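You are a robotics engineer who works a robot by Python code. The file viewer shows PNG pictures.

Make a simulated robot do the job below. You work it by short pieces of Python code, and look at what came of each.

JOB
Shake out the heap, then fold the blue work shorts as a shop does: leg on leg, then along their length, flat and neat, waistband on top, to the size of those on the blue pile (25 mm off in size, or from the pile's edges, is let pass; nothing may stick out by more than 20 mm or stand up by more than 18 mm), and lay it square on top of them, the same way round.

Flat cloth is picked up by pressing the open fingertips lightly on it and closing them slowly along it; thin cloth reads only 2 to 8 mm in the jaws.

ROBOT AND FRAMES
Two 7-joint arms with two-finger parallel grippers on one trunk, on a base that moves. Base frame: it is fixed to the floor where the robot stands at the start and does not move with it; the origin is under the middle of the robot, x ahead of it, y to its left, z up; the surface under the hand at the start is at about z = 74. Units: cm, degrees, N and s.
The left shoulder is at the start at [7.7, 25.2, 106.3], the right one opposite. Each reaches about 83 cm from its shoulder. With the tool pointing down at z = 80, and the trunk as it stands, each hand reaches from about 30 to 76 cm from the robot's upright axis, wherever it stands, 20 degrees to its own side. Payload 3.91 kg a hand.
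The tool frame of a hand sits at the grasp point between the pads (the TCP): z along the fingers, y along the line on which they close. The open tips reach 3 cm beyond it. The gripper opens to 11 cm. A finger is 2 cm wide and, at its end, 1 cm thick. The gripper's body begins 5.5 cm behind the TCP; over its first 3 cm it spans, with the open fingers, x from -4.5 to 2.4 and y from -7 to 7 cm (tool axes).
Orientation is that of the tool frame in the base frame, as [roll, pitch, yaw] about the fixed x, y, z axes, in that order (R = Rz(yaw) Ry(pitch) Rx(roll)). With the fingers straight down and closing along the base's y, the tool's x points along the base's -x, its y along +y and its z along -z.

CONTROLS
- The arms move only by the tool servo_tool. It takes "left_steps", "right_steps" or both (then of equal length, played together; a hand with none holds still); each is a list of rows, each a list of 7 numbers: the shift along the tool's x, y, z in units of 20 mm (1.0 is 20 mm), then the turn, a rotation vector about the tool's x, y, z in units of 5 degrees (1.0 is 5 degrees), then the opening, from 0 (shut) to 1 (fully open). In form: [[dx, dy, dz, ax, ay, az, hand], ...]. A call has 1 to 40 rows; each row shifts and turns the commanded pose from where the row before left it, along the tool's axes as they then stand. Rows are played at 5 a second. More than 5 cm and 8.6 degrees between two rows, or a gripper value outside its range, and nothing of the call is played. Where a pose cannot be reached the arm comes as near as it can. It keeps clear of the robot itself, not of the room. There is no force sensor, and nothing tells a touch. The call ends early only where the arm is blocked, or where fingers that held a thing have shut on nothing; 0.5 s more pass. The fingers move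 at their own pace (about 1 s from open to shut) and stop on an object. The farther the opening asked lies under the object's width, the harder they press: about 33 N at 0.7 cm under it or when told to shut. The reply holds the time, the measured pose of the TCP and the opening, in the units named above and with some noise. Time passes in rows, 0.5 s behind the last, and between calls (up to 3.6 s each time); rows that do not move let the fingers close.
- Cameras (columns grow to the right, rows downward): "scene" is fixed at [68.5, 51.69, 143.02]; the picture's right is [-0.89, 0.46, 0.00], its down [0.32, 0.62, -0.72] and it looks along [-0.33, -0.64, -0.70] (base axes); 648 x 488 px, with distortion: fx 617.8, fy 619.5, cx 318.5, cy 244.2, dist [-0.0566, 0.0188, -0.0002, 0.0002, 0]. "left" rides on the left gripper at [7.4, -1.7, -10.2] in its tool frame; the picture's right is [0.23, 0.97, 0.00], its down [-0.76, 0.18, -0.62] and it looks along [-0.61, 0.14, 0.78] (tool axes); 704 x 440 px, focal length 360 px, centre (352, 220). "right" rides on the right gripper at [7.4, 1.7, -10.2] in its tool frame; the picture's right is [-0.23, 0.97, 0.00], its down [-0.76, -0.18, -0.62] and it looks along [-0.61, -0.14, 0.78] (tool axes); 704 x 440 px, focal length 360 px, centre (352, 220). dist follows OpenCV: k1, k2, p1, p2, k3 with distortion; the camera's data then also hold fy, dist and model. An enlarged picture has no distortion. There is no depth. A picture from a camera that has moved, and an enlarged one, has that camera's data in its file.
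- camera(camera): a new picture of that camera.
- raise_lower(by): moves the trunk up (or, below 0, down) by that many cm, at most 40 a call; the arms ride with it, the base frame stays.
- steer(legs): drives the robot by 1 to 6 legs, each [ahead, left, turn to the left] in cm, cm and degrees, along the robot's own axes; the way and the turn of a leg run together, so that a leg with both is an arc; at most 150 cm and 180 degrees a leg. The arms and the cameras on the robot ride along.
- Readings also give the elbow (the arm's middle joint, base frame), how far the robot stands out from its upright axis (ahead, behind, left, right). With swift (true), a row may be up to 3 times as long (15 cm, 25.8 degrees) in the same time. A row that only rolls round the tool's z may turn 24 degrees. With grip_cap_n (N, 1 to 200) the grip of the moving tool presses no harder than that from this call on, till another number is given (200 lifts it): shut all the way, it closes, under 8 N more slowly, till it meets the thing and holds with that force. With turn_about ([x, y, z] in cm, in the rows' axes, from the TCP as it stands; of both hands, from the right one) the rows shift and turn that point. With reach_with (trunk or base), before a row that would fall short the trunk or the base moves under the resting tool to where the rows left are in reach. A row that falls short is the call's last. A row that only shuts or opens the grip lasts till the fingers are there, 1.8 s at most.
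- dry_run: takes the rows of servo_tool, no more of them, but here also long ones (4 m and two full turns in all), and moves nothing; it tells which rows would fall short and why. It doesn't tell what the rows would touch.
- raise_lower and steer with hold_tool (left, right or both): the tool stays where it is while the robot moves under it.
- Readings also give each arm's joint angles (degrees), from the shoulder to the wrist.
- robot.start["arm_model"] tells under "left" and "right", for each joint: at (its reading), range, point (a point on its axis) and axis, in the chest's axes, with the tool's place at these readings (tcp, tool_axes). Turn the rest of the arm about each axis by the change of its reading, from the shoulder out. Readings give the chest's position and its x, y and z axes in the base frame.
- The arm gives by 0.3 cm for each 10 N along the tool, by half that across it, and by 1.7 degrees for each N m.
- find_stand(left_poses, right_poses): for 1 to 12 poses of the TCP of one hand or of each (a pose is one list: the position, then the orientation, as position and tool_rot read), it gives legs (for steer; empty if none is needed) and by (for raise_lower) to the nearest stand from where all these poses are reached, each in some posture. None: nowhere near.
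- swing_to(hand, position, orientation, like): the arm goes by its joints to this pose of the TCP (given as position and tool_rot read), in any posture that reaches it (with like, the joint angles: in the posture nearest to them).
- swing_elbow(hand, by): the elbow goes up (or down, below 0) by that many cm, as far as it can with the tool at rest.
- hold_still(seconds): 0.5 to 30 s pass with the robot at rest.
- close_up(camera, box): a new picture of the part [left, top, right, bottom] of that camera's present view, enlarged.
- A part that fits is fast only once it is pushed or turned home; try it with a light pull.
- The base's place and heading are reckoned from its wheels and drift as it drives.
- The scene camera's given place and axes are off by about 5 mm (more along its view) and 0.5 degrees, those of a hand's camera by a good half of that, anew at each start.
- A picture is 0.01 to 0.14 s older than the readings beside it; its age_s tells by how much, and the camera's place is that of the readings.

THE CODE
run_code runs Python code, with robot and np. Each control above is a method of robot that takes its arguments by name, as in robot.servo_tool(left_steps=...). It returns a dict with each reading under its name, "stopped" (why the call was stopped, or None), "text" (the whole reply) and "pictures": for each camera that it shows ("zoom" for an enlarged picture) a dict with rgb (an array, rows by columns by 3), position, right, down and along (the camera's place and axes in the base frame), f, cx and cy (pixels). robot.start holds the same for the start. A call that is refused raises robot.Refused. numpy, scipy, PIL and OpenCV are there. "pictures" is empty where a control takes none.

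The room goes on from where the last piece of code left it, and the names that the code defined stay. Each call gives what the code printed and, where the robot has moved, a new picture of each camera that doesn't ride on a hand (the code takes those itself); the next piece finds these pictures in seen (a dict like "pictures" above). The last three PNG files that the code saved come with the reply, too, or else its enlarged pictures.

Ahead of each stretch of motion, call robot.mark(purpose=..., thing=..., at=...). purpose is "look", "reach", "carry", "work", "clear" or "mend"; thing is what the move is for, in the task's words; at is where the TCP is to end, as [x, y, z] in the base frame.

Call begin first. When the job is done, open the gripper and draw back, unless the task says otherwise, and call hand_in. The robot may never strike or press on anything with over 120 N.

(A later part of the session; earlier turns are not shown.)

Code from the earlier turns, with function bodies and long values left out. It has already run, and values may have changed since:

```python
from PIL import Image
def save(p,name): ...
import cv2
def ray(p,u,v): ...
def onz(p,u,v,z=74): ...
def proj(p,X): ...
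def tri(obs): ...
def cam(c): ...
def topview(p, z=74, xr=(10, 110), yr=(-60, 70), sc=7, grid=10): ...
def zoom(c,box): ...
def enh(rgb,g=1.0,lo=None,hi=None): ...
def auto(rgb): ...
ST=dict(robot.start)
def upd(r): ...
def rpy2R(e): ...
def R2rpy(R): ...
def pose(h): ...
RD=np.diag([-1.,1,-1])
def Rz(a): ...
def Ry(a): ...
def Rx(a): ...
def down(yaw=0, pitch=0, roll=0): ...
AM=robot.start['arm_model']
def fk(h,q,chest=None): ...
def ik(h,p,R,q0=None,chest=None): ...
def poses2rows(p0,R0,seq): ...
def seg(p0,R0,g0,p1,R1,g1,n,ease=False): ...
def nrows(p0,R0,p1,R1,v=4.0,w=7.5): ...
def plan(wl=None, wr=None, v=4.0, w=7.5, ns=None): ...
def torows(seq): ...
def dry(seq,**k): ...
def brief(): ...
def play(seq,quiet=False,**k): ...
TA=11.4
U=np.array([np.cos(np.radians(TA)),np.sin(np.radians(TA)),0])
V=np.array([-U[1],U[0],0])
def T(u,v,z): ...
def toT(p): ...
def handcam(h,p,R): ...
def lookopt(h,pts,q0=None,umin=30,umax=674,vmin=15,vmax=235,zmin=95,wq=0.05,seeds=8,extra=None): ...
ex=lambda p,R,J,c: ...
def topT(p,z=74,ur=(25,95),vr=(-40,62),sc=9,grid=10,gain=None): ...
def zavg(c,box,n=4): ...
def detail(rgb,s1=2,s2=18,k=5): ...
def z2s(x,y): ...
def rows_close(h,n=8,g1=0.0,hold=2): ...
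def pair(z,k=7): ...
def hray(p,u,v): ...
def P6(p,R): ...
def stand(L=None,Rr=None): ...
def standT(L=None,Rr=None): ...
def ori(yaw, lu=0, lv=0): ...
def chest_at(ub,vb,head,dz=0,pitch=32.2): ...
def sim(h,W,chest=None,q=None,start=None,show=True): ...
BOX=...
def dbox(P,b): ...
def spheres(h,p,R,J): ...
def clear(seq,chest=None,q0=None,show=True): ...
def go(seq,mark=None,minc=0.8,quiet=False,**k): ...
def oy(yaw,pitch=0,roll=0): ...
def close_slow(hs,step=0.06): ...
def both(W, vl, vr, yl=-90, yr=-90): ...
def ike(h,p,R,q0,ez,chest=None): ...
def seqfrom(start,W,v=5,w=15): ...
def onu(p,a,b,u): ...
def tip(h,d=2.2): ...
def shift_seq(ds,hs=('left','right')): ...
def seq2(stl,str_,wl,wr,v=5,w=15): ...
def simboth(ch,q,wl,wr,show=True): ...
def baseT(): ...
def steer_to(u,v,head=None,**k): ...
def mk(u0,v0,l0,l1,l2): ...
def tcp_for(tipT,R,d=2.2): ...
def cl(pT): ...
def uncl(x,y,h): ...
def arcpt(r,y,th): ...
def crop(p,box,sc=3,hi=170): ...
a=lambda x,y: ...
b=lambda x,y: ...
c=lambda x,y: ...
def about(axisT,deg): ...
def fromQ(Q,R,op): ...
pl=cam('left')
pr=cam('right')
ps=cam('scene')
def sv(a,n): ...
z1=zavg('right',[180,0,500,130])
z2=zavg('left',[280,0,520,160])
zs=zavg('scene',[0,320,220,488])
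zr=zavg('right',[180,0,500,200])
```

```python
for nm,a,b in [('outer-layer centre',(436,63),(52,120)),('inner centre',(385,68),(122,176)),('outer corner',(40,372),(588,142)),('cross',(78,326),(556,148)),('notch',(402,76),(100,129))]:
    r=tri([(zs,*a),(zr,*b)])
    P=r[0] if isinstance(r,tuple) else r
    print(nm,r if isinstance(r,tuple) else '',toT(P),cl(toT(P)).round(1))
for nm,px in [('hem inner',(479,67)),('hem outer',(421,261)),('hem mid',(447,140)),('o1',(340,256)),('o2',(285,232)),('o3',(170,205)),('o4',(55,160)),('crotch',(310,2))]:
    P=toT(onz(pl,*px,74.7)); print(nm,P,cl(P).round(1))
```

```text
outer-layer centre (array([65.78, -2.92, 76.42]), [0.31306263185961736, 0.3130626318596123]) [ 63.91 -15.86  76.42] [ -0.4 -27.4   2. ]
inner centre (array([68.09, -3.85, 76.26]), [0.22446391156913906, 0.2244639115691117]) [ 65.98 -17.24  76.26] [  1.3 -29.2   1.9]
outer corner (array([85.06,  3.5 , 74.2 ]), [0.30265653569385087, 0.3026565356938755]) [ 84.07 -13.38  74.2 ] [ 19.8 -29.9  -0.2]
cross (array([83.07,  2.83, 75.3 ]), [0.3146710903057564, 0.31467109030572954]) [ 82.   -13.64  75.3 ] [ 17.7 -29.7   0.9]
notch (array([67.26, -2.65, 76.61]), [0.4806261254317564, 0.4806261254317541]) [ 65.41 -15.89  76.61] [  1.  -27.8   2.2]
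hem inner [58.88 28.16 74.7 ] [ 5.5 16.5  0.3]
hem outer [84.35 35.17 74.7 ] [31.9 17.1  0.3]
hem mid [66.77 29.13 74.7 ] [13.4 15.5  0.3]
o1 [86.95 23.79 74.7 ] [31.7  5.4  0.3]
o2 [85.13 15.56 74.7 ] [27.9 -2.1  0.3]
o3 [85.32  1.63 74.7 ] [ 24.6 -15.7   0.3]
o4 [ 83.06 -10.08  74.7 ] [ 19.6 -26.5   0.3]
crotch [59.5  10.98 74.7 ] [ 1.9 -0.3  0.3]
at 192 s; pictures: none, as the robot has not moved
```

```python
Cc=np.array([58.15,10.0,0]); DA=12.5
dd=np.array([-np.sin(np.radians(DA)),np.cos(np.radians(DA)),0]); nn=np.array([np.cos(np.radians(DA)),np.sin(np.radians(DA)),0])
def C3(x,y,z): 
    p=uncl(x,y,0); return T(p[0],p[1],z)
def oc(ly=0,lx=0,yaw=0):
    # fingers lean toward +dd by ly, toward +nn by lx ; closing along dd
    return Rz(TA+DA)@Rx(ly)@Ry(-lx)@Rz(yaw)@RD
print(oc(10,0)[:,2]@T(*dd), oc(0,10)[:,2]@T(*nn))
print(AM['right']['range'],AM['left']['range'])
W=[(C3(10.5,-27,83),oc(5,5)),(C3(10.5,-27,77.3),oc(5,5)),(C3(10.5,-20,88),oc(5,5)),(C3(10.5,-3,96),oc(0,5))]
q=sim('right',W)
for st in [(13,-2,30),(13,2,33),(14,3,40),(14,0,40)]:
    ch=chest_at(*st); print(st)
    qq=ik('right',*W[-1],q,ch)[0]
    sim('right',[W[-1],(C3(10.5,14,90),oc(-10,10)),(C3(10.5,23,78.5),oc(-15,10))],ch,qq,W[-1])
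```

```text
0.17364817766693033 0.17364817766693036
[[-66.0, 170.0], [-23.0, 147.0], [-147.0, 147.0], [2.0, 144.0], [-164.0, 164.0], [-115.0, 115.0], [-172.0, 172.0]] [[-66.0, 170.0], [-23.0, 147.0], [-147.0, 147.0], [2.0, 144.0], [-164.0, 164.0], [-115.0, 115.0], [-172.0, 172.0]]
r [ 74. -14.  83.] q [ 118.    0.  -89.   27.  -90.   78. -170.] err 3.9 elb [ 39. -24. 104.] wr [ 68. -16. 102.]
r [ 74. -14.  77.] q [ 114.   -0.  -92.   26.  -90.   72. -170.] err 4.4 elb [ 38. -24. 101.] wr [ 68. -16.  97.]
r [73. -7. 88.] q [ 122.  -10.  -86.   18.  -90.   83. -170.] err 3.4 elb [ 38. -18. 106.] wr [ 68. -10. 107.]
r [69.  9. 96.] q [ 131.  -21.  -90.   24.  -87.   86. -153.] err 5.7 elb [ 36. -12. 111.] wr [ 62.   5. 114.]
(13, -2, 30)
r [69.  9. 96.] q [ 136.   38.  -94.   99.  -83.   92. -102.] err 0.0 elb [ 65. -22. 113.] wr [ 67.   9. 115.]
r [65. 26. 90.] q [ 131.    4. -100.   69.  -90.   93. -100.] err 0.0 elb [ 60.  -2. 111.] wr [ 61.  28. 108.]
r [63. 35. 78.] q [ 112.  -21.  -90.   28. -113.   92. -114.] err 1.3 elb [ 50.   8. 101.] wr [59. 37. 97.]
(13, 2, 33)
r [69.  9. 96.] q [ 137.   50.  -94.  108.  -84.   93. -101.] err 0.0 elb [ 65. -22. 112.] wr [ 67.   9. 115.]
r [65. 26. 90.] q [ 131.   16. -100.   84.  -91.   94.  -93.] err 0.0 elb [ 64.  -2. 111.] wr [ 61.  28. 108.]
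r [63. 35. 78.] q [ 119.   -7. -106.   52.  -96.   89. -101.] err 0.0 elb [ 57.   9. 104.] wr [59. 39. 97.]
(14, 3, 40)
r [69.  9. 96.] q [137.  63. -92. 118. -84.  96. -98.] err 0.0 elb [ 67. -22. 111.] wr [ 67.   9. 115.]
r [65. 26. 90.] q [131.  29. -98.  97. -92.  96. -86.] err 0.0 elb [ 68.  -2. 111.] wr [ 61.  28. 108.]
r [63. 35. 78.] q [ 120.    8. -104.   70.  -98.   91.  -90.] err 0.0 elb [ 63.   9. 104.] wr [59. 39. 97.]
(14, 0, 40)
r [69.  9. 96.] q [137.  58. -93. 114. -84.  95. -96.] err 0.0 elb [ 68. -22. 111.] wr [ 67.   9. 115.]
r [65. 26. 90.] q [131.  23. -99.  90. -91.  95. -88.] err 0.0 elb [ 67.  -2. 111.] wr [ 61.  28. 108.]
r [63. 35. 78.] q [ 119.    2. -105.   60.  -96.   90.  -95.] err 0.0 elb [ 60.   9. 104.] wr [59. 39. 97.]
at 192 s; pictures: none, as the robot has not moved
```

```python
def clr(q,ch):
    cur={}; out={}
    for h in q:
        p,R,J=fk(h,q[h],ch); cur[h]=spheres(h,p,R,J); P=toT(cur[h][0])
        for k,b in BOX.items(): out[h[0]+':'+k]=float((dbox(P,b)-cur[h][1]).min())
    D=np.linalg.norm(cur['left'][0][:,None]-cur['right'][0][None],axis=-1)-cur['left'][1][:,None]-cur['right'][1][None]
    out['arms']=float(D.min()); return out
def simsteer(q,s0,s1,hold=('left','right'),n=12,show=True):
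    q={h:np.array(q[h],float) for h in q}; ch0=chest_at(*s0); P={h:fk(h,q[h],ch0)[:2] for h in q}; mn={}; we=0
    for i in range(1,n+1):
        s=np.array(s0)+(np.array(s1)-np.array(s0))*i/n; ch=chest_at(*s)
        for h in hold:
            q[h],e,J=ik(h,*P[h],q[h],ch); we=max(we,e)
        for k,v in clr(q,ch).items(): mn[k]=min(mn.get(k,(99,0)),(round(v,1),i))
    if show:
        print('steer err',round(we,1),{k:v for k,v in mn.items() if v[0]<7})
        for h in q:
            p,R,J=fk(h,q[h],ch); print('  ',h,toT(p).round(),q[h].round(),'elb',toT(J[3]).round())
    return q
s0=baseT(); print(s0)
qn={h:np.array(ST[h+'_joint angles']) for h in('left','right')}
hov=(C3(8,-27,90),oc(5,22,180))
for ez in (108,114,118,122):
    qr=ike('right',*hov,ik('right',*hov,qn['right']+[0,0,0,0,0,0,100])[0],ez)
    p,R,J=fk('right',qr); print(ez,qr.round(),toT(p).round(1),toT(J[3]).round())
    for s1 in [(13,2,33),(12,4,35)]:
        q=simsteer({'left':qn['left'],'right':qr},s0,s1)
```

```text
(np.float64(0.2978486502052538), np.float64(2.337239008225498), -5.800000000000001)
108 [126.  14. -96.  52. -87.  66.  22.] [ 71.8 -14.6  90. ] [ 38. -32. 108.]
steer err 0.3 {'r:shelf': (-6.5, 8)}
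   left [ 62.  14. 101.] [141. -21. -90.  51. 107. -99.  48.] elb [ 37.  31. 116.]
   right [ 72. -14.  91.] [ 136.   99.  -99.  130. -103.   78.   54.] elb [ 49. -44. 105.]
steer err 3.1 {'r:shelf': (-6.2, 10)}
   left [ 60.  16. 101.] [142. -21. -90.  55. 108. -95.  50.] elb [ 35.  34. 116.]
   right [ 72. -14.  91.] [ 136.  105.  -98.  129. -102.   78.   48.] elb [ 47. -42. 105.]
114 [ 139.    8. -128.   52.  -55.   52.   16.] [ 71.8 -14.6  90. ] [ 37. -29. 114.]
steer err 0.3 {'r:shelf': (-6.5, 9)}
   left [ 62.  14. 101.] [141. -21. -90.  51. 107. -99.  48.] elb [ 37.  31. 116.]
   right [ 72. -14.  91.] [ 168.  101. -127.  130. -106.   84.   52.] elb [ 50. -43. 102.]
steer err 3.1 {'r:shelf': (-6.5, 12)}
   left [ 60.  16. 101.] [142. -21. -90.  55. 108. -95.  50.] elb [ 35.  34. 116.]
   right [ 72. -14.  91.] [ 167.  108. -123.  129. -106.   88.   46.] elb [ 47. -41.  99.]
118 [ 145.    3. -145.   52.  -34.   46.    9.] [ 71.8 -14.6  90. ] [ 37. -27. 116.]
steer err 0.3 {'r:shelf': (-6.5, 9)}
   left [ 62.  14. 101.] [141. -21. -90.  51. 107. -99.  48.] elb [ 37.  31. 116.]
   right [ 72. -14.  91.] [ 168.  101. -127.  130. -106.   84.   52.] elb [ 50. -43. 102.]
steer err 3.1 {'r:shelf': (-6.5, 12)}
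   left [ 60.  16. 101.] [142. -21. -90.  55. 108. -95.  50.] elb [ 35.  34. 116.]
   right [ 72. -14.  91.] [ 167.  108. -123.  129. -106.   88.   46.] elb [ 47. -41.  99.]
122 [ 145.    3. -145.   53.  -34.   46.    9.] [ 71.7 -14.6  90. ] [ 37. -27. 116.]
steer err 0.3 {'r:shelf': (-6.5, 9)}
   left [ 62.  14. 101.] [141. -21. -90.  51. 107. -99.  48.] elb [ 37.  31. 116.]
   right [ 72. -14.  91.] [ 168.  102. -127.  130. -106.   84.   52.] elb [ 50. -43. 102.]
steer err 3.1 {'r:shelf': (-6.4, 11)}
   left [ 60.  16. 101.] [142. -21. -90.  55. 108. -95.  50.] elb [ 35.  34. 116.]
   right [ 72. -14.  91.] [ 167.  108. -122.  129. -106.   88.   46.] elb [ 47. -41.  99.]
at 192 s; pictures: none, as the robot has not moved
```

```python
LX=22
def Wr(x,y,z,ly,lx=LX): return (C3(x,y,z),oc(ly,lx,180))
def tipW(x,y,z,ly,lx=LX,yaw=180,d=2.6):
    R=oc(ly,lx,yaw); return (C3(x,y,z)-R[:,2]*d,R)
w1=[tipW(10,-27,82,4),tipW(10,-27,74.8,4),tipW(10,-20,84,8),tipW(10,-3,92,6,26)]
park=(T(64,40,108),ori(20,18,0))
ch0=None
print('right'); qr=sim('right',w1)
print('left'); ql=sim('left',[park])
for s1 in [(14,-1,37),(13,1,35),(12,2,33)]:
    print(s1)
    q=simsteer({'left':ql,'right':qr},s0,s1)
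    ch=chest_at(*s1)
    w2=[tipW(10,12,87,-8),tipW(10,21,76.5,-18)]
    q2=simboth(ch,q,[park,park],w2)
    wl=[(T(60,25,102),oc(0,15)),tipW(4.5,-1.2,84,4,15,0),tipW(4.5,-1.2,75,4,15,0)]
    wr=[tipW(14,18,88,-5),tipW(23,-1.2,84,4,15),tipW(23,-1.2,75,4,15)]
    q3=simboth(ch,q2,wl,wr)
```

```text
right
r [ 73. -15.  84.] q [ 113.   10.  -76.   46. -108.   71.   18.] err 0.0 elb [ 38. -30. 101.] wr [ 66. -17. 102.]
r [ 73. -15.  77.] q [ 107.    8.  -77.   41. -110.   63.   15.] err 0.0 elb [ 37. -28.  98.] wr [ 66. -17.  95.]
r [71. -8. 86.] q [ 114.    6.  -75.   49. -108.   72.   25.] err 0.0 elb [ 38. -27. 102.] wr [ 65. -12. 104.]
r [68.  9. 94.] q [ 122.  -13.  -76.   43. -112.   75.   39.] err 0.0 elb [ 38. -16. 107.] wr [ 60.   5. 111.]
left
l [ 64.  40. 108.] q [143.  57. -86.  79.  89. -97.  47.] err 0.0 elb [ 32.  51. 114.] wr [ 58.  40. 126.]
(14, -1, 37)
steer err 0.0 {'l:lwall': (2.4, 1), 'r:shelf': (5.5, 8)}
   left [ 64.  40. 108.] [140.   8. -82.  56.  95. -90.  33.] elb [ 29.  44. 117.]
   right [68.  9. 95.] [ 116.   55.  -72.  128. -112.  100.   94.] elb [ 68. -24. 105.]
l [ 64.  40. 108.] q [139.   8. -82.  58.  95. -90.  34.] err 0.0 elb [ 29.  45. 116.] wr [ 58.  40. 126.]
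l [ 64.  40. 108.] q [139.   8. -82.  58.  95. -90.  34.] err 0.0 elb [ 29.  45. 116.] wr [ 58.  40. 126.]
r [64. 24. 89.] q [ 117.   21.  -82.   99. -115.  108.   95.] err 0.0 elb [ 66.  -4. 104.] wr [ 57.  25. 107.]
r [62. 33. 79.] q [ 110.   -2.  -92.   64. -122.  101.   87.] err 0.0 elb [59.  7. 99.] wr [54. 37. 96.]
rows 7 {'arms': (5.9, 3)} {'l': [139.0, 8.0, -82.0, 58.0, 95.0, -90.0, 34.0], 'r': [110.0, -2.0, -92.0, 64.0, -122.0, 101.0, 87.0]}
l [ 60.  25. 102.] q [138.   3. -85.  82.  93. -89.  55.] err 0.0 elb [ 31.  43. 116.] wr [ 55.  24. 120.]
l [62.  9. 87.] q [127. -21. -98.  71.  82. -81.  69.] err 0.0 elb [ 38.  30. 108.] wr [ 58.   7. 105.]
l [62.  9. 78.] q [108. -21. -95.  68.  62. -83.  67.] err 0.0 elb [37. 30. 99.] wr [58.  7. 96.]
r [67. 31. 90.] q [ 118.   13.  -82.   81. -117.  102.   87.] err 0.0 elb [ 64.   0. 105.] wr [ 60.  31. 108.]
r [80. 13. 87.] q [ 110.   46.  -76.   92. -111.   87.   69.] err 0.0 elb [ 68. -19. 102.] wr [ 76.  11. 105.]
r [80. 13. 78.] q [ 103.   45.  -79.   89. -116.   78.   70.] err 0.0 elb [ 68. -18.  98.] wr [76. 11. 96.]
rows 11 {'r:fwall': (1.1, 8), 'arms': (-6.9, 4)} {'l': [108.0, -21.0, -95.0, 68.0, 62.0, -83.0, 67.0], 'r': [103.0, 45.0, -79.0, 89.0, -116.0, 78.0, 70.0]}
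(13, 1, 35)
steer err 0.0 {'l:lwall': (2.3, 1), 'r:shelf': (5.5, 8)}
   left [ 64.  40. 108.] [140.   9. -82.  58.  94. -90.  37.] elb [ 30.  46. 117.]
   right [68.  9. 95.] [ 115.   56.  -71.  128. -112.   98.   91.] elb [ 66. -24. 105.]
l [ 64.  40. 108.] q [139.   9. -83.  60.  94. -90.  38.] err 0.0 elb [ 29.  46. 117.] wr [ 58.  40. 126.]
l [ 64.  40. 108.] q [139.   9. -83.  60.  94. -90.  38.] err 0.0 elb [ 29.  46. 117.] wr [ 58.  40. 126.]
r [64. 24. 89.] q [ 117.   22.  -82.   99. -116.  107.   93.] err 0.0 elb [ 65.  -5. 104.] wr [ 57.  25. 107.]
r [62. 33. 79.] q [ 110.   -1.  -92.   67. -122.  101.   86.] err 0.0 elb [58.  7. 99.] wr [54. 37. 96.]
rows 7 {'arms': (5.9, 3)} {'l': [139.0, 9.0, -83.0, 60.0, 94.0, -90.0, 38.0], 'r': [110.0, -1.0, -92.0, 67.0, -122.0, 101.0, 86.0]}
l [ 60.  25. 102.] q [138.   3. -86.  81.  92. -89.  57.] err 0.0 elb [ 32.  44. 116.] wr [ 55.  24. 120.]
l [62.  9. 87.] q [120. -21. -90.  70.  72. -88.  68.] err 0.5 elb [ 38.  32. 105.] wr [ 57.   8. 105.]
l [62.  9. 78.] q [104. -21. -90.  67.  57. -86.  66.] err 0.6 elb [37. 31. 97.] wr [57.  8. 96.]
r [67. 31. 90.] q [ 118.   13.  -81.   82. -117.  101.   86.] err 0.0 elb [ 63.   0. 104.] wr [ 60.  31. 108.]
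r [80. 13. 87.] q [ 111.   45.  -75.   90. -110.   86.   66.] err 0.0 elb [ 67. -18. 102.] wr [ 76.  11. 105.]
r [80. 13. 78.] q [ 103.   44.  -79.   87. -116.   77.   67.] err 0.0 elb [ 66. -18.  98.] wr [76. 11. 96.]
rows 11 {'l:-err': (-0.6, 10), 'r:fwall': (1.1, 8), 'arms': (-7.1, 4)} {'l': [104.0, -21.0, -90.0, 67.0, 57.0, -86.0, 66.0], 'r': [103.0, 44.0, -79.0, 87.0, -116.0, 77.0, 67.0]}
(12, 2, 33)
steer err 0.0 {'l:lwall': (2.2, 2), 'r:shelf': (5.5, 9)}
   left [ 64.  40. 108.] [140.  10. -83.  59.  94. -90.  38.] elb [ 30.  47. 117.]
   right [68.  9. 95.] [ 116.   55.  -72.  125. -112.   97.   88.] elb [ 64. -24. 105.]
l [ 64.  40. 108.] q [139.  10. -83.  60.  94. -90.  39.] err 0.0 elb [ 30.  47. 117.] wr [ 58.  40. 126.]
l [ 64.  40. 108.] q [139.  10. -83.  60.  94. -90.  39.] err 0.0 elb [ 30.  47. 117.] wr [ 58.  40. 126.]
r [64. 24. 89.] q [ 117.   21.  -82.   98. -116.  106.   91.] err 0.0 elb [ 64.  -5. 104.] wr [ 57.  25. 107.]
r [62. 33. 79.] q [ 110.   -2.  -92.   65. -123.  100.   84.] err 0.0 elb [57.  6. 99.] wr [54. 37. 96.]
rows 7 {'arms': (5.9, 3)} {'l': [139.0, 10.0, -83.0, 60.0, 94.0, -90.0, 39.0], 'r': [110.0, -2.0, -92.0, 65.0, -123.0, 100.0, 84.0]}
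l [ 60.  25. 102.] q [138.   3. -86.  81.  92. -89.  58.] err 0.0 elb [ 32.  44. 116.] wr [ 55.  24. 120.]
l [62.  9. 87.] q [120. -21. -90.  68.  72. -88.  69.] err 0.6 elb [ 38.  32. 105.] wr [ 57.   8. 105.]
l [62.  9. 78.] q [105. -21. -90.  66.  57. -86.  66.] err 0.7 elb [37. 31. 97.] wr [57.  8. 96.]
r [67. 31. 90.] q [ 118.   12.  -81.   80. -118.  100.   83.] err 0.0 elb [ 62.  -0. 105.] wr [ 60.  31. 108.]
r [80. 13. 87.] q [ 111.   43.  -75.   87. -110.   86.   63.] err 0.0 elb [ 65. -18. 102.] wr [ 76.  11. 105.]
r [80. 13. 78.] q [ 103.   42.  -78.   84. -115.   77.   63.] err 0.0 elb [ 64. -17.  98.] wr [76. 11. 96.]
rows 11 {'l:-err': (-0.7, 10), 'r:fwall': (1.1, 8), 'arms': (-7.2, 4)} {'l': [105.0, -21.0, -90.0, 66.0, 57.0, -86.0, 66.0], 'r': [103.0, 42.0, -79.0, 84.0, -115.0, 76.0, 63.0]}
at 192 s; pictures: none, as the robot has not moved
```

```python
park=(T(66,38,108),ori(-65,14,0))
hov=tipW(11,-26.7,79.5,5)
s=plan(wl=[(*park,0.5)],wr=[(*hov,0.5)],v=3.5,w=8)
ok=go(s,('reach','waistband of the blue work shorts',hov[0]))
pr=cam('right'); pl=cam('left'); ps=cam('scene')
sv(auto(np.asarray(pr['rgb'])),'r.png'); sv(auto(np.asarray(pl['rgb'])),'l.png')
```

```text
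rows 14 {'l:lwall': (5.7, 13), 'r:shelf': (4.3, 0)} {'l': [143.0, 50.0, -86.0, 70.0, 89.0, -100.0, -40.0], 'r': [112.0, 6.0, -76.0, 38.0, -107.0, 67.0, 13.0]}
left [57.14, 50.26, 107.96] [167.1, 6.0, 125.4] open 5.48 q [141.9, 50.6, -85.3, 70.1, 89.0, -99.9, -40.1] elbow [24.61, 54.11, 114.2]
right [75.03, 0.79, 81.89] [-174.5, -21.5, 22.0] open 5.31 q [111.6, 5.8, -75.7, 37.4, -106.6, 67.3, 12.9] elbow [42.69, -19.2, 100.69]
t 195.7 chest [5.74, 2.98, 107.16] base [-0.17, 2.36, 5.6] stopped None
at 196 s; pictures: scene, r.png, l.png
```

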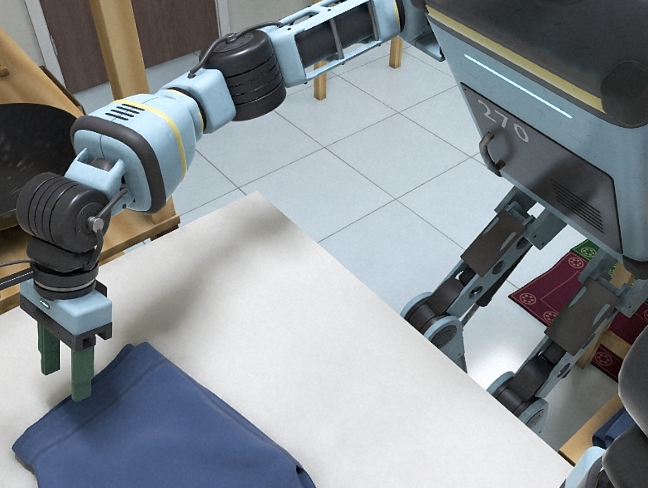

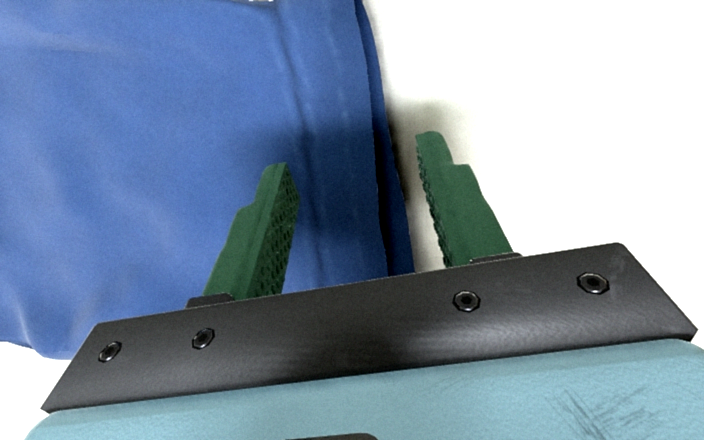

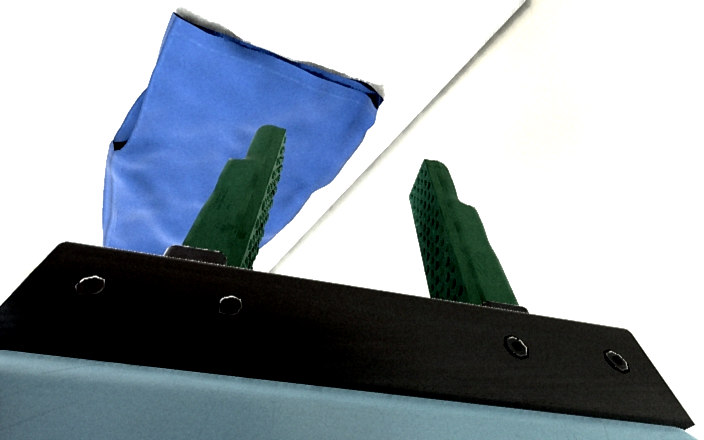

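```python
def topC(p,z,xr,yr,sc=20,grid=5,gain=True):
    # top view in centre-line frame: x up, y to the left
    xs=np.arange(xr[1],xr[0],-1/sc); ys=np.arange(yr[1],yr[0],-1/sc)
    Y,X=np.meshgrid(ys,xs)
    PT=Cc*[1,1,0]+X.reshape(-1,1)*nn+Y.reshape(-1,1)*dd
    W=PT[:,:1]*U+PT[:,1:2]*V+np.array([0,0,z])
    a=(W-np.array(p['position']))@np.array(p['along']); rr=np.linalg.norm(W-np.array(p['position']),axis=1)
    uv=proj(p,W); uv[a/rr<0.45]=-100
    src=np.asarray(p['rgb']).astype(np.uint8)
    if gain: src=auto(src)
    im=np.ascontiguousarray(cv2.remap(src,uv[:,0].reshape(X.shape).astype(np.float32),uv[:,1].reshape(X.shape).astype(np.float32),cv2.INTER_CUBIC))
    ov=im.copy()
    for x in np.arange(np.ceil(xr[0]/grid)*grid,xr[1],grid):
        v=int(round((xr[1]-x)*sc)); cv2.line(ov,(0,v),(im.shape[1],v),(255,0,0),1)
        for I in(im,ov): cv2.putText(I,str(int(x)),(2,v-2),0,0.45,(255,0,0),1)
    for y in np.arange(np.ceil(yr[0]/grid)*grid,yr[1],grid):
        u=int(round((yr[1]-y)*sc)); cv2.line(ov,(u,0),(u,im.shape[0]),(255,0,0),1)
        for I in(im,ov): cv2.putText(I,str(int(y)),(u+2,12),0,0.45,(255,0,0),1)
    return cv2.addWeighted(im,0.7,ov,0.3,0)
sv(topC(pr,75.0,(-3,25),(-36,-12),sc=26,grid=2),'tr.png')
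zl=zavg('left',[90,0,400,194]); sv(auto(np.asarray(zl['rgb'])),'zl.png')
sv(topC(zl,74.7,(-3,35),(-6,24),sc=20),'tl.png')
```

```text
at 196 s; pictures: tr.png, zl.png, tl.png
```

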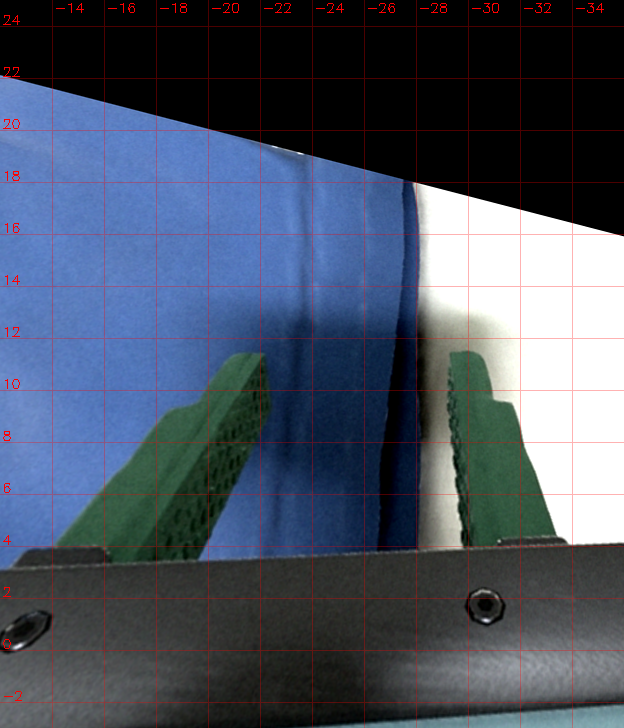

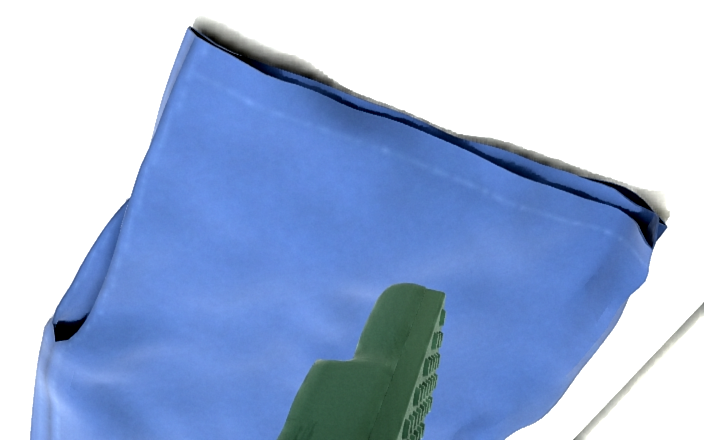

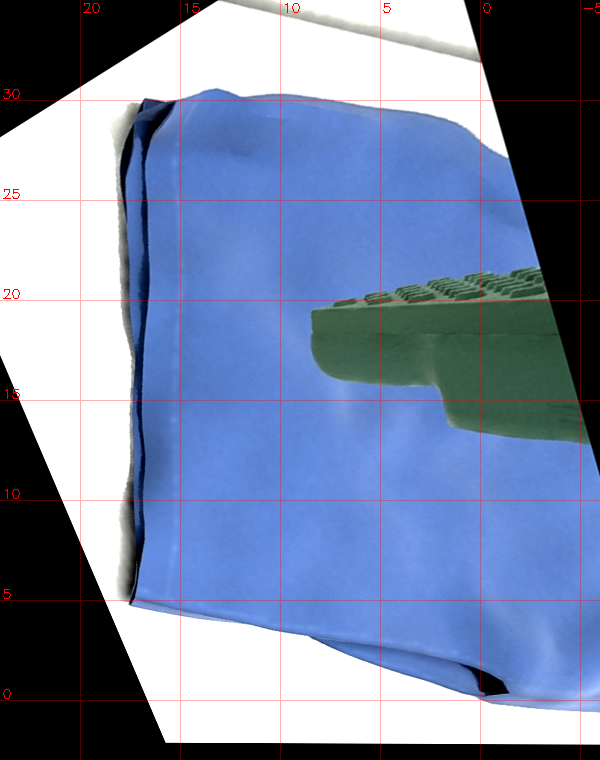

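```python
a=tipW(11,-26.75,75.6,5); b=tipW(11,-26.75,74.8,5)
print(b[0])
s=plan(wr=[(*a,None),(*b,None)],v=2.5,ns=[2,2])
ok=go(s,('reach','waistband of the blue work shorts',b[0]),minc=0.3)
pr=cam('right'); sv(auto(np.asarray(pr['rgb'])),'r.png')
zs=zavg('scene',[0,320,220,488]); sv(auto(np.asarray(zs['rgb'])),'zs.png')
```

```text
[75.12  0.71 77.2 ]
rows 4 {} {'r': [108.0, 4.0, -76.0, 32.0, -107.0, 62.0, 10.0]}
left [57.12, 50.23, 107.94] [167.1, 6.0, 125.6] open 5.48 q [141.9, 50.6, -85.4, 70.2, 89.0, -99.9, -39.9] elbow [24.61, 54.11, 114.2]
right [75.11, 0.66, 77.26] [-174.5, -22.3, 22.0] open 5.35 q [107.9, 4.1, -76.3, 33.2, -107.2, 61.9, 10.3] elbow [42.22, -18.28, 98.51]
t 196.8 chest [5.72, 2.98, 107.16] base [-0.17, 2.35, 5.6] stopped None
at 197 s; pictures: scene, r.png, zs.png
```

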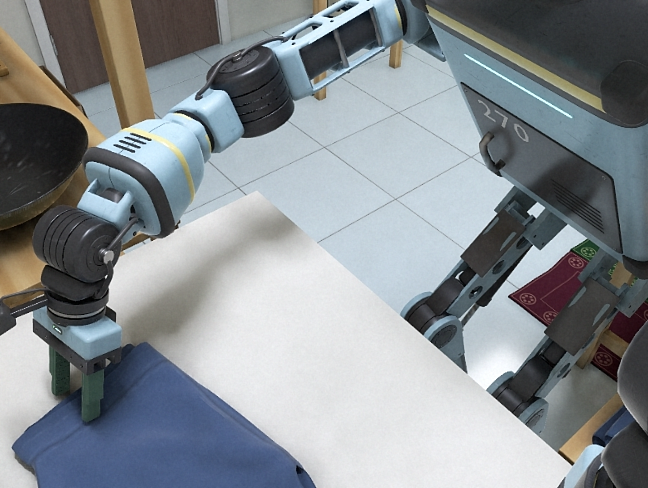

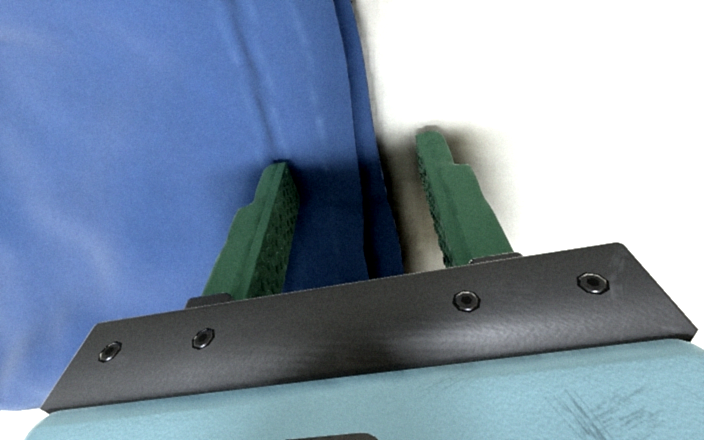

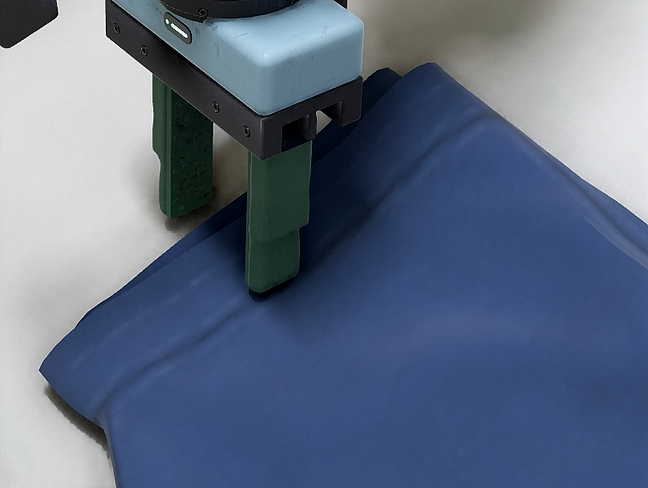

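```python
p0,R0=pose('right')
s=plan(wr=[(b[0]-[0,0,0.2],b[1],0.48),(b[0]-[0,0,0.3],b[1],0.25),(b[0]-[0,0,0.2],b[1],0.08),(b[0]-[0,0,0.1],b[1],0.0)],ns=[2,4,3,2])
ok=go(s,('reach','waistband of the blue work shorts',b[0]),minc=0.3)
if ST['right_opening']>1.5: close_slow('right')
pr=cam('right'); zr=zavg('right',[220,40,500,260]); sv(auto(np.asarray(zr['rgb'])),'r.png')
zs=zavg('scene',[0,320,220,488]); sv(auto(np.asarray(zs['rgb'])),'zs.png')
```

```text
rows 11 {} {'r': [108.0, 3.0, -76.0, 32.0, -107.0, 62.0, 10.0]}
left [57.1, 50.24, 107.95] [167.0, 6.0, 125.6] open 5.48 q [141.9, 50.6, -85.4, 70.2, 89.0, -99.9, -39.9] elbow [24.61, 54.11, 114.2]
right [75.13, 0.85, 77.38] [-174.9, -22.1, 22.0] open 0.4 q [108.2, 3.3, -76.4, 32.1, -107.3, 62.1, 10.3] elbow [42.19, -17.8, 98.69]
t 201.3 chest [5.7, 2.99, 107.16] base [-0.17, 2.35, 5.6] stopped None
at 201 s; pictures: scene, r.png, zs.png
```

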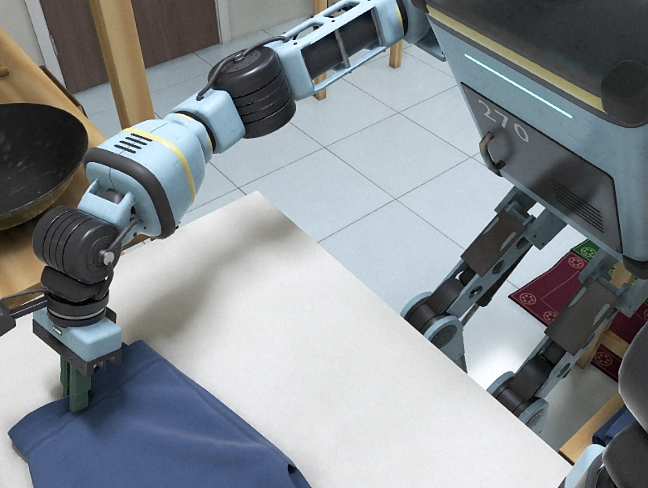

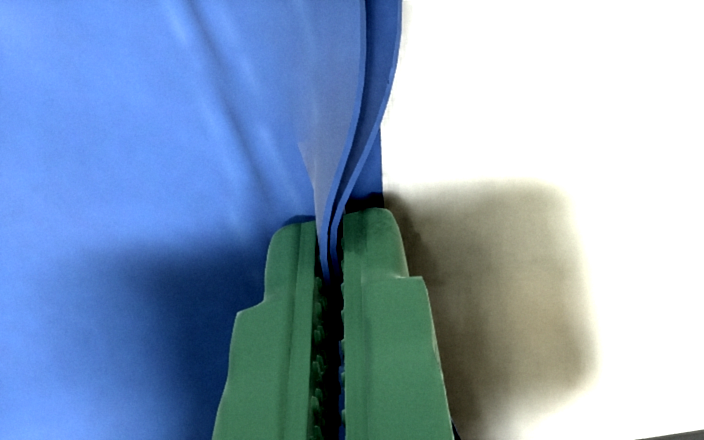

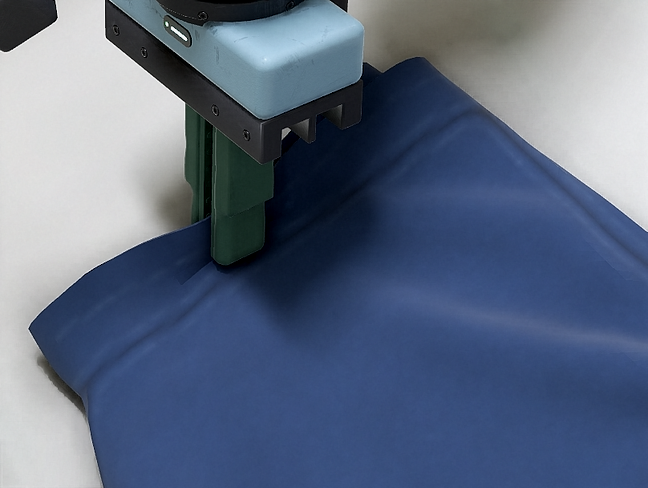

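```python
zr=zavg('right',[280,0,440,200]); sv(auto(np.asarray(zr['rgb'])),'r.png')
pr=cam('right'); sv(auto(np.asarray(pr['rgb'])),'r2.png')
zs=zavg('scene',[30,330,150,420],6); sv(enh(np.asarray(zs['rgb']),1.0,0,140),'zs.png')
```

```text
at 201 s; pictures: r.png, r2.png, zs.png
```

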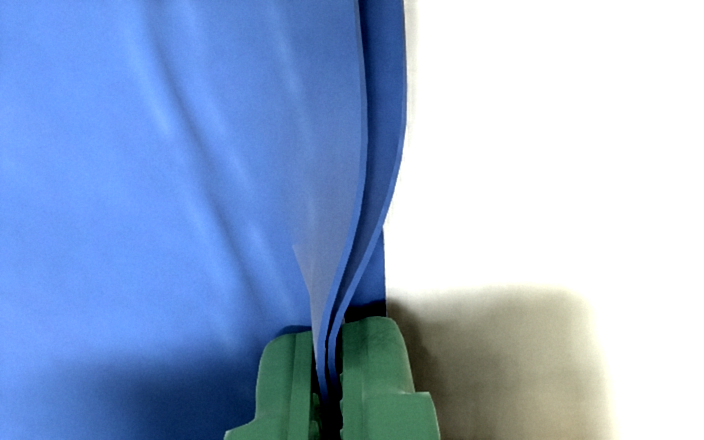

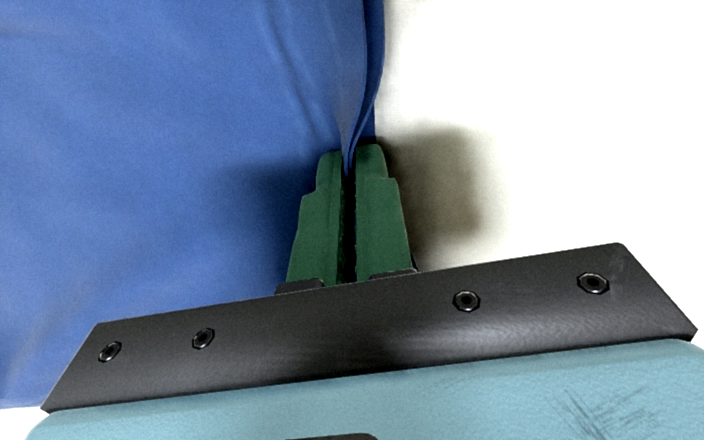

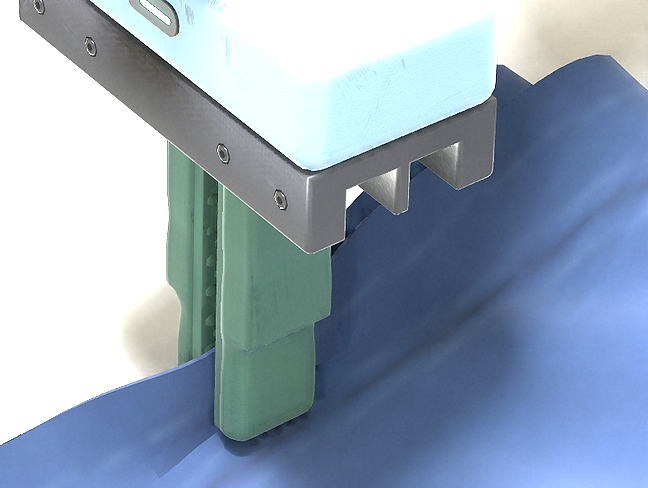

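```python
c=tipW(11,-25.5,78.0,5)
s=plan(wr=[(*c,None)],ns=[3])
ok=go(s,('work','waistband of the blue work shorts',c[0]),minc=0.3)
zr=zavg('right',[220,0,500,200]); sv(auto(np.asarray(zr['rgb'])),'r.png')
zs=zavg('scene',[0,320,220,488]); sv(auto(np.asarray(zs['rgb'])),'zs.png')
```

```text
rows 3 {} {'r': [110.0, 5.0, -76.0, 37.0, -107.0, 65.0, 14.0]}
left [57.14, 50.23, 107.94] [167.1, 6.0, 125.6] open 5.48 q [141.9, 50.6, -85.4, 70.2, 89.0, -99.9, -39.9] elbow [24.61, 54.11, 114.2]
right [74.62, 1.76, 80.01] [-174.7, -21.5, 21.8] open 0.4 q [110.3, 4.3, -76.6, 36.3, -107.3, 65.5, 13.7] elbow [42.5, -18.4, 99.8]
t 202.3 chest [5.74, 2.99, 107.16] base [-0.17, 2.35, 5.6] stopped None
at 202 s; pictures: scene, r.png, zs.png
```

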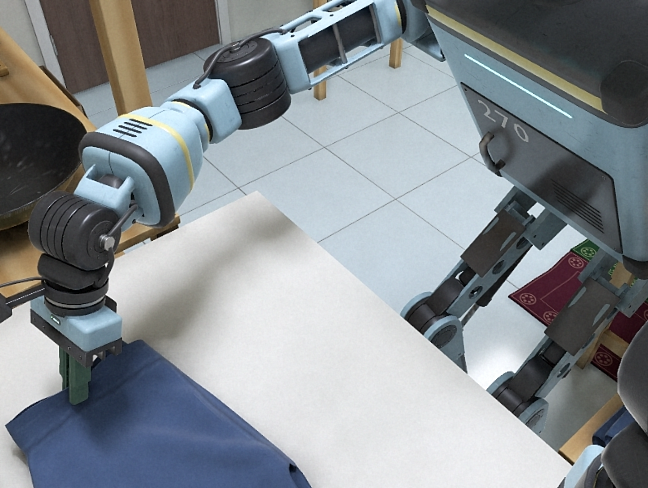

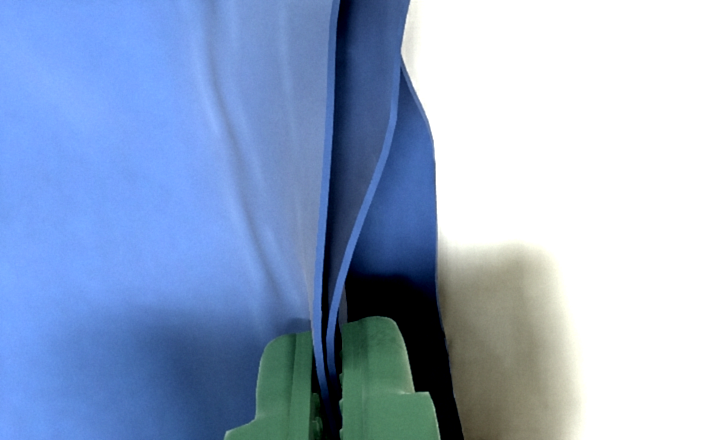

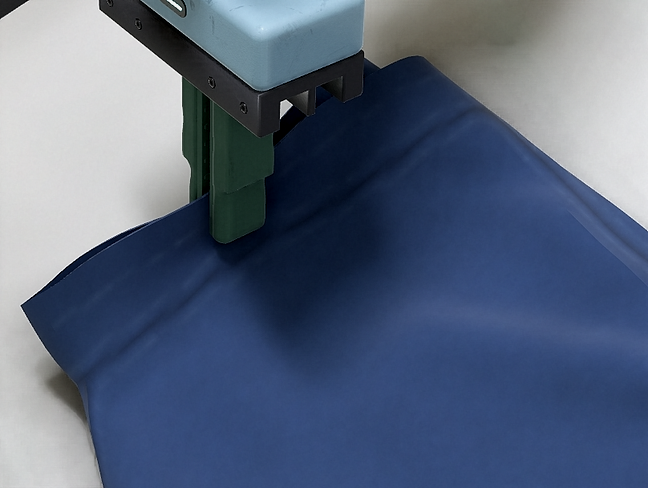

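```python
for x,lx in [(11,14),(10,12),(9.5,10),(9,8),(9,10)]:
    w=tipW(x,-26.4,74.6,8,lx); q,e,J=ik('right',*w); print(x,lx,q.round(),round(e,2))
    s=plan(wr=[(*w,None)]); print(robot.dry_run(**torows(s))['text'][:150])
```

```text
11 14 [ 111.   -6.  -71.   11. -103.   67.   -3.] 1.45
right hand would fall short: row 2 (row 2: the arm is stretched; short by 1.5 cm and 4.0 degrees; the last pose is in reach with the trunk moved by -1
10 12 [ 111.   -6.  -72.   11. -103.   70.   -3.] 1.2
right hand would fall short: row 2 (row 2: the arm is stretched; short by 1.4 cm and 4.0 degrees; the last pose is in reach with the trunk moved by -5
9.5 10 [ 111.   -6.  -72.   11. -102.   72.   -3.] 1.38
right hand would fall short: row 2 (row 2: the arm is stretched; short by 1.4 cm and 5.0 degrees; the last pose is in reach with the trunk moved by -1
9 8 [ 111.   -6.  -72.   11. -102.   74.   -3.] 1.56
right hand would fall short: row 2 (row 2: the arm is stretched; short by 1.6 cm and 7.0 degrees; the last pose is in reach with the trunk moved by -1
9 10 [ 111.   -6.  -72.   11. -102.   72.   -3.] 0.96
right hand would fall short: row 2 (row 2: the arm is stretched; short by 1.1 cm and 4.0 degrees; the last pose is in reach with the trunk moved by -5
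at 202 s; pictures: scene
```

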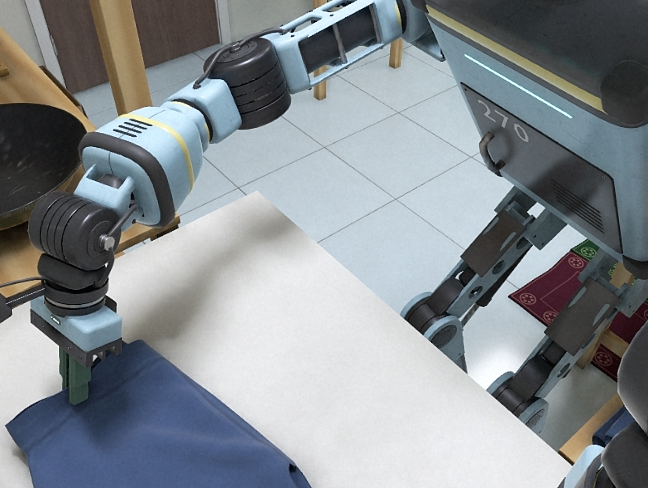

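```python
def ride(P,sa,sb):
    # pose P at stance sa -> pose at stance sb when riding
    Rr=Rz(sb[2]-sa[2]); return (T(sb[0],sb[1],0)+Rr@(P[0]-T(sa[0],sa[1],0)),Rr@P[1])
s0=baseT(); sA=(5.2,2.3,-1.0)
hovA=tipW(11,-26.3,78.5,7,2)
pre=ride(hovA,sA,s0); print('pre',toT(pre[0]).round(1),cl(toT(pre[0])).round(1))
rel1=tipW(11,-24.3,76.0,5,22); rel2=tipW(11,-26.6,76.3,5,22)
qr=sim('right',[rel1,rel2,tipW(10,-27.5,79,5,18),pre])
q=simsteer({'left':np.array(ST['left_joint angles']),'right':qr},s0,sA,hold=('left',))
chA=chest_at(*sA)
pl_=pose('left')
q=simboth(chA,q,[pl_]*4,[tipW(11,-26.3,74.6,7,2),tipW(11,-24,74.6,11,2),tipW(11,-18,84,10,6),tipW(11,-4,91,6,16)])
for s1 in [(14.5,0,37),(14,-1,37)]:
    q1=simsteer(q,sA,s1)
    q2=simboth(chest_at(*s1),q1,[pl_]*2,[tipW(11,11,86,-8,14),tipW(11,20.5,76.5,-18,14)])
```

```text
pre [ 68.1 -19.3  81.1] [  3.3 -30.8   6.7]
r [ 73. -12.  78.] q [ 109.    3.  -77.   36. -108.   64.   15.] err 0.0 elb [ 38. -26.  99.] wr [ 67. -15.  96.]
r [ 74. -14.  79.] q [ 109.    5.  -76.   35. -107.   64.   12.] err 0.0 elb [ 38. -27.  99.] wr [ 67. -17.  96.]
r [ 73. -15.  81.] q [ 112.    5.  -76.   34. -105.   70.   10.] err 0.0 elb [ 38. -27. 101.] wr [ 68. -18.  99.]
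r [ 68. -19.  81.] q [ 112.    9.  -75.   36. -100.   86.   12.] err 0.0 elb [ 38. -29. 101.] wr [ 68. -22. 100.]
steer err 0.0 {'l:lwall': (2.7, 12), 'r:shelf': (4.1, 7), 'r:fwall': (3.8, 12)}
   left [ 66.  38. 108.] [ 142.   50.  -84.   79.   91. -100.  -35.] elb [ 36.  51. 115.]
   right [ 75. -13.  81.] [ 112.    9.  -75.   36. -100.   86.   12.] elb [ 45. -26. 101.]
l [ 66.  38. 108.] q [ 141.   50.  -84.   80.   91. -100.  -34.] err 0.0 elb [ 36.  51. 114.] wr [ 61.  38. 126.]
l [ 66.  38. 108.] q [ 141.   50.  -84.   80.   91. -100.  -34.] err 0.0 elb [ 36.  51. 114.] wr [ 61.  38. 126.]
l [ 66.  38. 108.] q [ 141.   50.  -84.   80.   91. -100.  -34.] err 0.0 elb [ 36.  51. 114.] wr [ 61.  38. 126.]
l [ 66.  38. 108.] q [ 141.   50.  -84.   80.   91. -100.  -34.] err 0.0 elb [ 36.  51. 114.] wr [ 61.  38. 126.]
r [ 75. -14.  77.] q [ 109.    8.  -76.   33. -101.   82.   10.] err 0.0 elb [ 45. -25.  99.] wr [ 74. -16.  96.]
r [ 74. -12.  77.] q [108.   8. -74.  34. -99.  82.  10.] err 0.0 elb [ 45. -25.  99.] wr [ 74. -15.  96.]
r [73. -6. 87.] q [ 114.   10.  -73.   51. -100.   87.   27.] err 0.0 elb [ 46. -26. 102.] wr [ 71.  -9. 105.]
r [69.  8. 93.] q [ 121.   -3.  -75.   57. -107.   86.   46.] err 0.0 elb [ 46. -19. 106.] wr [ 64.   5. 112.]
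rows 9 {'l:lwall': (2.7, 0), 'r:shelf': (3.9, 3), 'r:fwall': (4.0, 0)} {'l': [141.0, 50.0, -84.0, 80.0, 91.0, -100.0, -34.0], 'r': [121.0, -2.0, -76.0, 57.0, -107.0, 86.0, 46.0]}
steer err 0.0 {'l:lwall': (2.9, 1), 'r:shelf': (5.2, 9)}
   left [ 66.  38. 108.] [140.   0. -82.  49.  95. -94. -52.] elb [ 32.  42. 117.]
   right [69.  8. 93.] [ 113.   58.  -69.  124. -103.   97.   87.] elb [ 68. -25. 104.]
l [ 66.  38. 108.] q [140.   0. -82.  49.  95. -94. -52.] err 0.0 elb [ 32.  42. 117.] wr [ 61.  38. 126.]
l [ 66.  38. 108.] q [140.   0. -82.  49.  95. -94. -52.] err 0.0 elb [ 32.  42. 117.] wr [ 61.  38. 126.]
r [66. 23. 88.] q [ 115.   24.  -80.   96. -109.  106.   92.] err 0.0 elb [ 67.  -5. 103.] wr [ 61.  25. 107.]
r [64. 33. 79.] q [ 111.   -0.  -90.   61. -116.  102.   83.] err 0.0 elb [ 60.   7. 100.] wr [58. 38. 96.]
rows 7 {'arms': (3.0, 3)} {'l': [140.0, 0.0, -82.0, 49.0, 95.0, -94.0, -52.0], 'r': [111.0, -0.0, -90.0, 61.0, -116.0, 102.0, 83.0]}
steer err 0.0 {'l:lwall': (3.0, 1), 'r:shelf': (5.2, 9)}
   left [ 66.  38. 108.] [140.  -1. -82.  45.  95. -94. -55.] elb [ 32.  40. 117.]
   right [69.  8. 93.] [ 113.   57.  -69.  122. -103.   97.   87.] elb [ 67. -25. 104.]
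l [ 66.  38. 108.] q [140.  -1. -82.  45.  95. -94. -55.] err 0.0 elb [ 32.  40. 117.] wr [ 61.  38. 126.]
l [ 66.  38. 108.] q [140.  -1. -82.  45.  95. -94. -55.] err 0.0 elb [ 32.  40. 117.] wr [ 61.  38. 126.]
r [66. 23. 88.] q [ 116.   23.  -80.   93. -110.  106.   90.] err 0.0 elb [ 67.  -5. 103.] wr [ 61.  25. 107.]
r [64. 33. 79.] q [ 111.   -2.  -90.   57. -116.  101.   81.] err 0.0 elb [ 58.   7. 100.] wr [58. 38. 96.]
rows 7 {'arms': (3.0, 3)} {'l': [140.0, -1.0, -82.0, 45.0, 95.0, -94.0, -55.0], 'r': [111.0, -2.0, -90.0, 57.0, -116.0, 101.0, 81.0]}
at 202 s; pictures: none, as the robot has not moved
```

```python
s=plan(wr=[(*rel1,None),(*rel2,0.52),(*tipW(10,-27.8,79,5,18),0.54),(*pre,0.54)],ns=[2,5,2,2],v=3.5)
ok=go(s,('mend','waistband of the blue work shorts',pre[0]),minc=0.3)
pr=cam('right'); sv(auto(np.asarray(pr['rgb'])),'r.png')
zs=zavg('scene',[0,320,220,488]); sv(auto(np.asarray(zs['rgb'])),'zs.png')
```

```text
rows 12 {'r:shelf': (4.0, 11)} {'r': [112.0, 9.0, -75.0, 36.0, -100.0, 86.0, 12.0]}
left [57.14, 50.23, 107.93] [167.1, 6.0, 125.6] open 5.48 q [141.9, 50.6, -85.4, 70.2, 89.0, -99.9, -39.9] elbow [24.61, 54.11, 114.2]
right [70.55, -5.51, 81.13] [-172.8, -2.1, 18.7] open 6.01 q [112.2, 9.7, -75.4, 36.6, -99.7, 85.9, 12.2] elbow [42.89, -21.49, 101.0]
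t 205.4 chest [5.74, 2.98, 107.16] base [-0.17, 2.36, 5.6] stopped None
at 205 s; pictures: scene, r.png, zs.png
```

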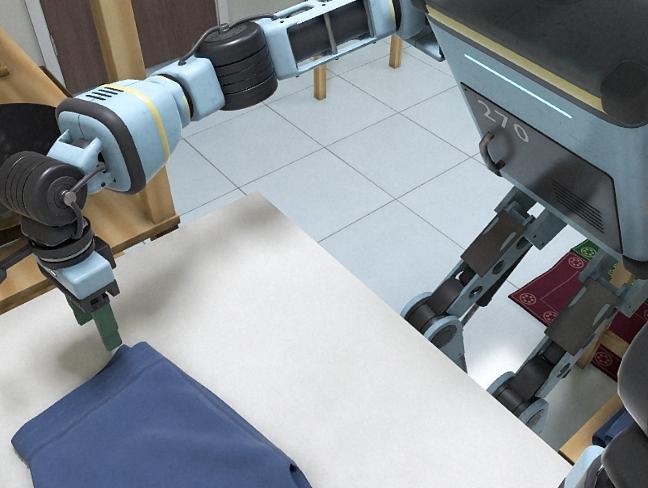

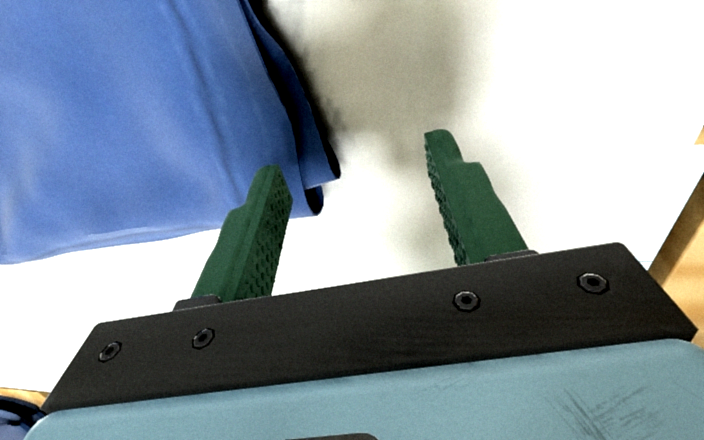

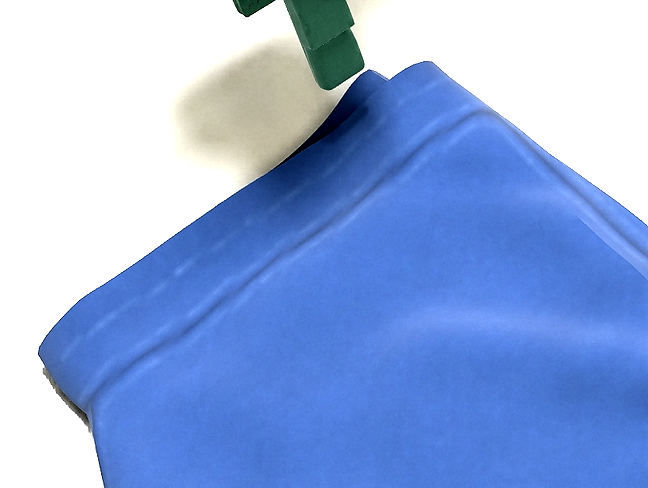

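```python
robot.mark(purpose='reach',thing='waistband of the blue work shorts',at=[float(x) for x in hovA[0]])
r=steer_to(*sA,hold_tool='left'); brief()
pr=cam('right'); sv(auto(np.asarray(pr['rgb'])),'r.png')
ps=cam('scene')
zs=zavg('scene',[0,320,220,488]); sv(auto(np.asarray(zs['rgb'])),'zs.png')
sv(topC(pr,74.8,(-3,25),(-36,-12),sc=26,grid=2),'tr.png'); print(cl(toT(pose('right')[0])))
```

```text
base [ 5.   1.8 -0.9] L [ 65.81  38.15 107.9 ] R [ 74.48 -13.48  81.09] 5.48 6.01 None
left [56.97, 50.41, 107.9] [167.3, 6.2, 126.0] open 5.48 q [142.1, 50.2, -85.3, 79.0, 91.9, -99.6, -34.7] elbow [24.81, 56.69, 114.51]
right [75.67, 1.51, 81.09] [-172.8, -2.1, 23.7] open 6.01 q [112.1, 9.6, -75.4, 36.4, -99.7, 85.8, 12.0] elbow [49.51, -16.71, 101.09]
t 207.4 chest [10.38, 4.37, 107.29] base [4.57, 2.74, 10.5] stopped None
[ 10.86 -26.45   6.69]
at 207 s; pictures: scene, r.png, zs.png, tr.png
```

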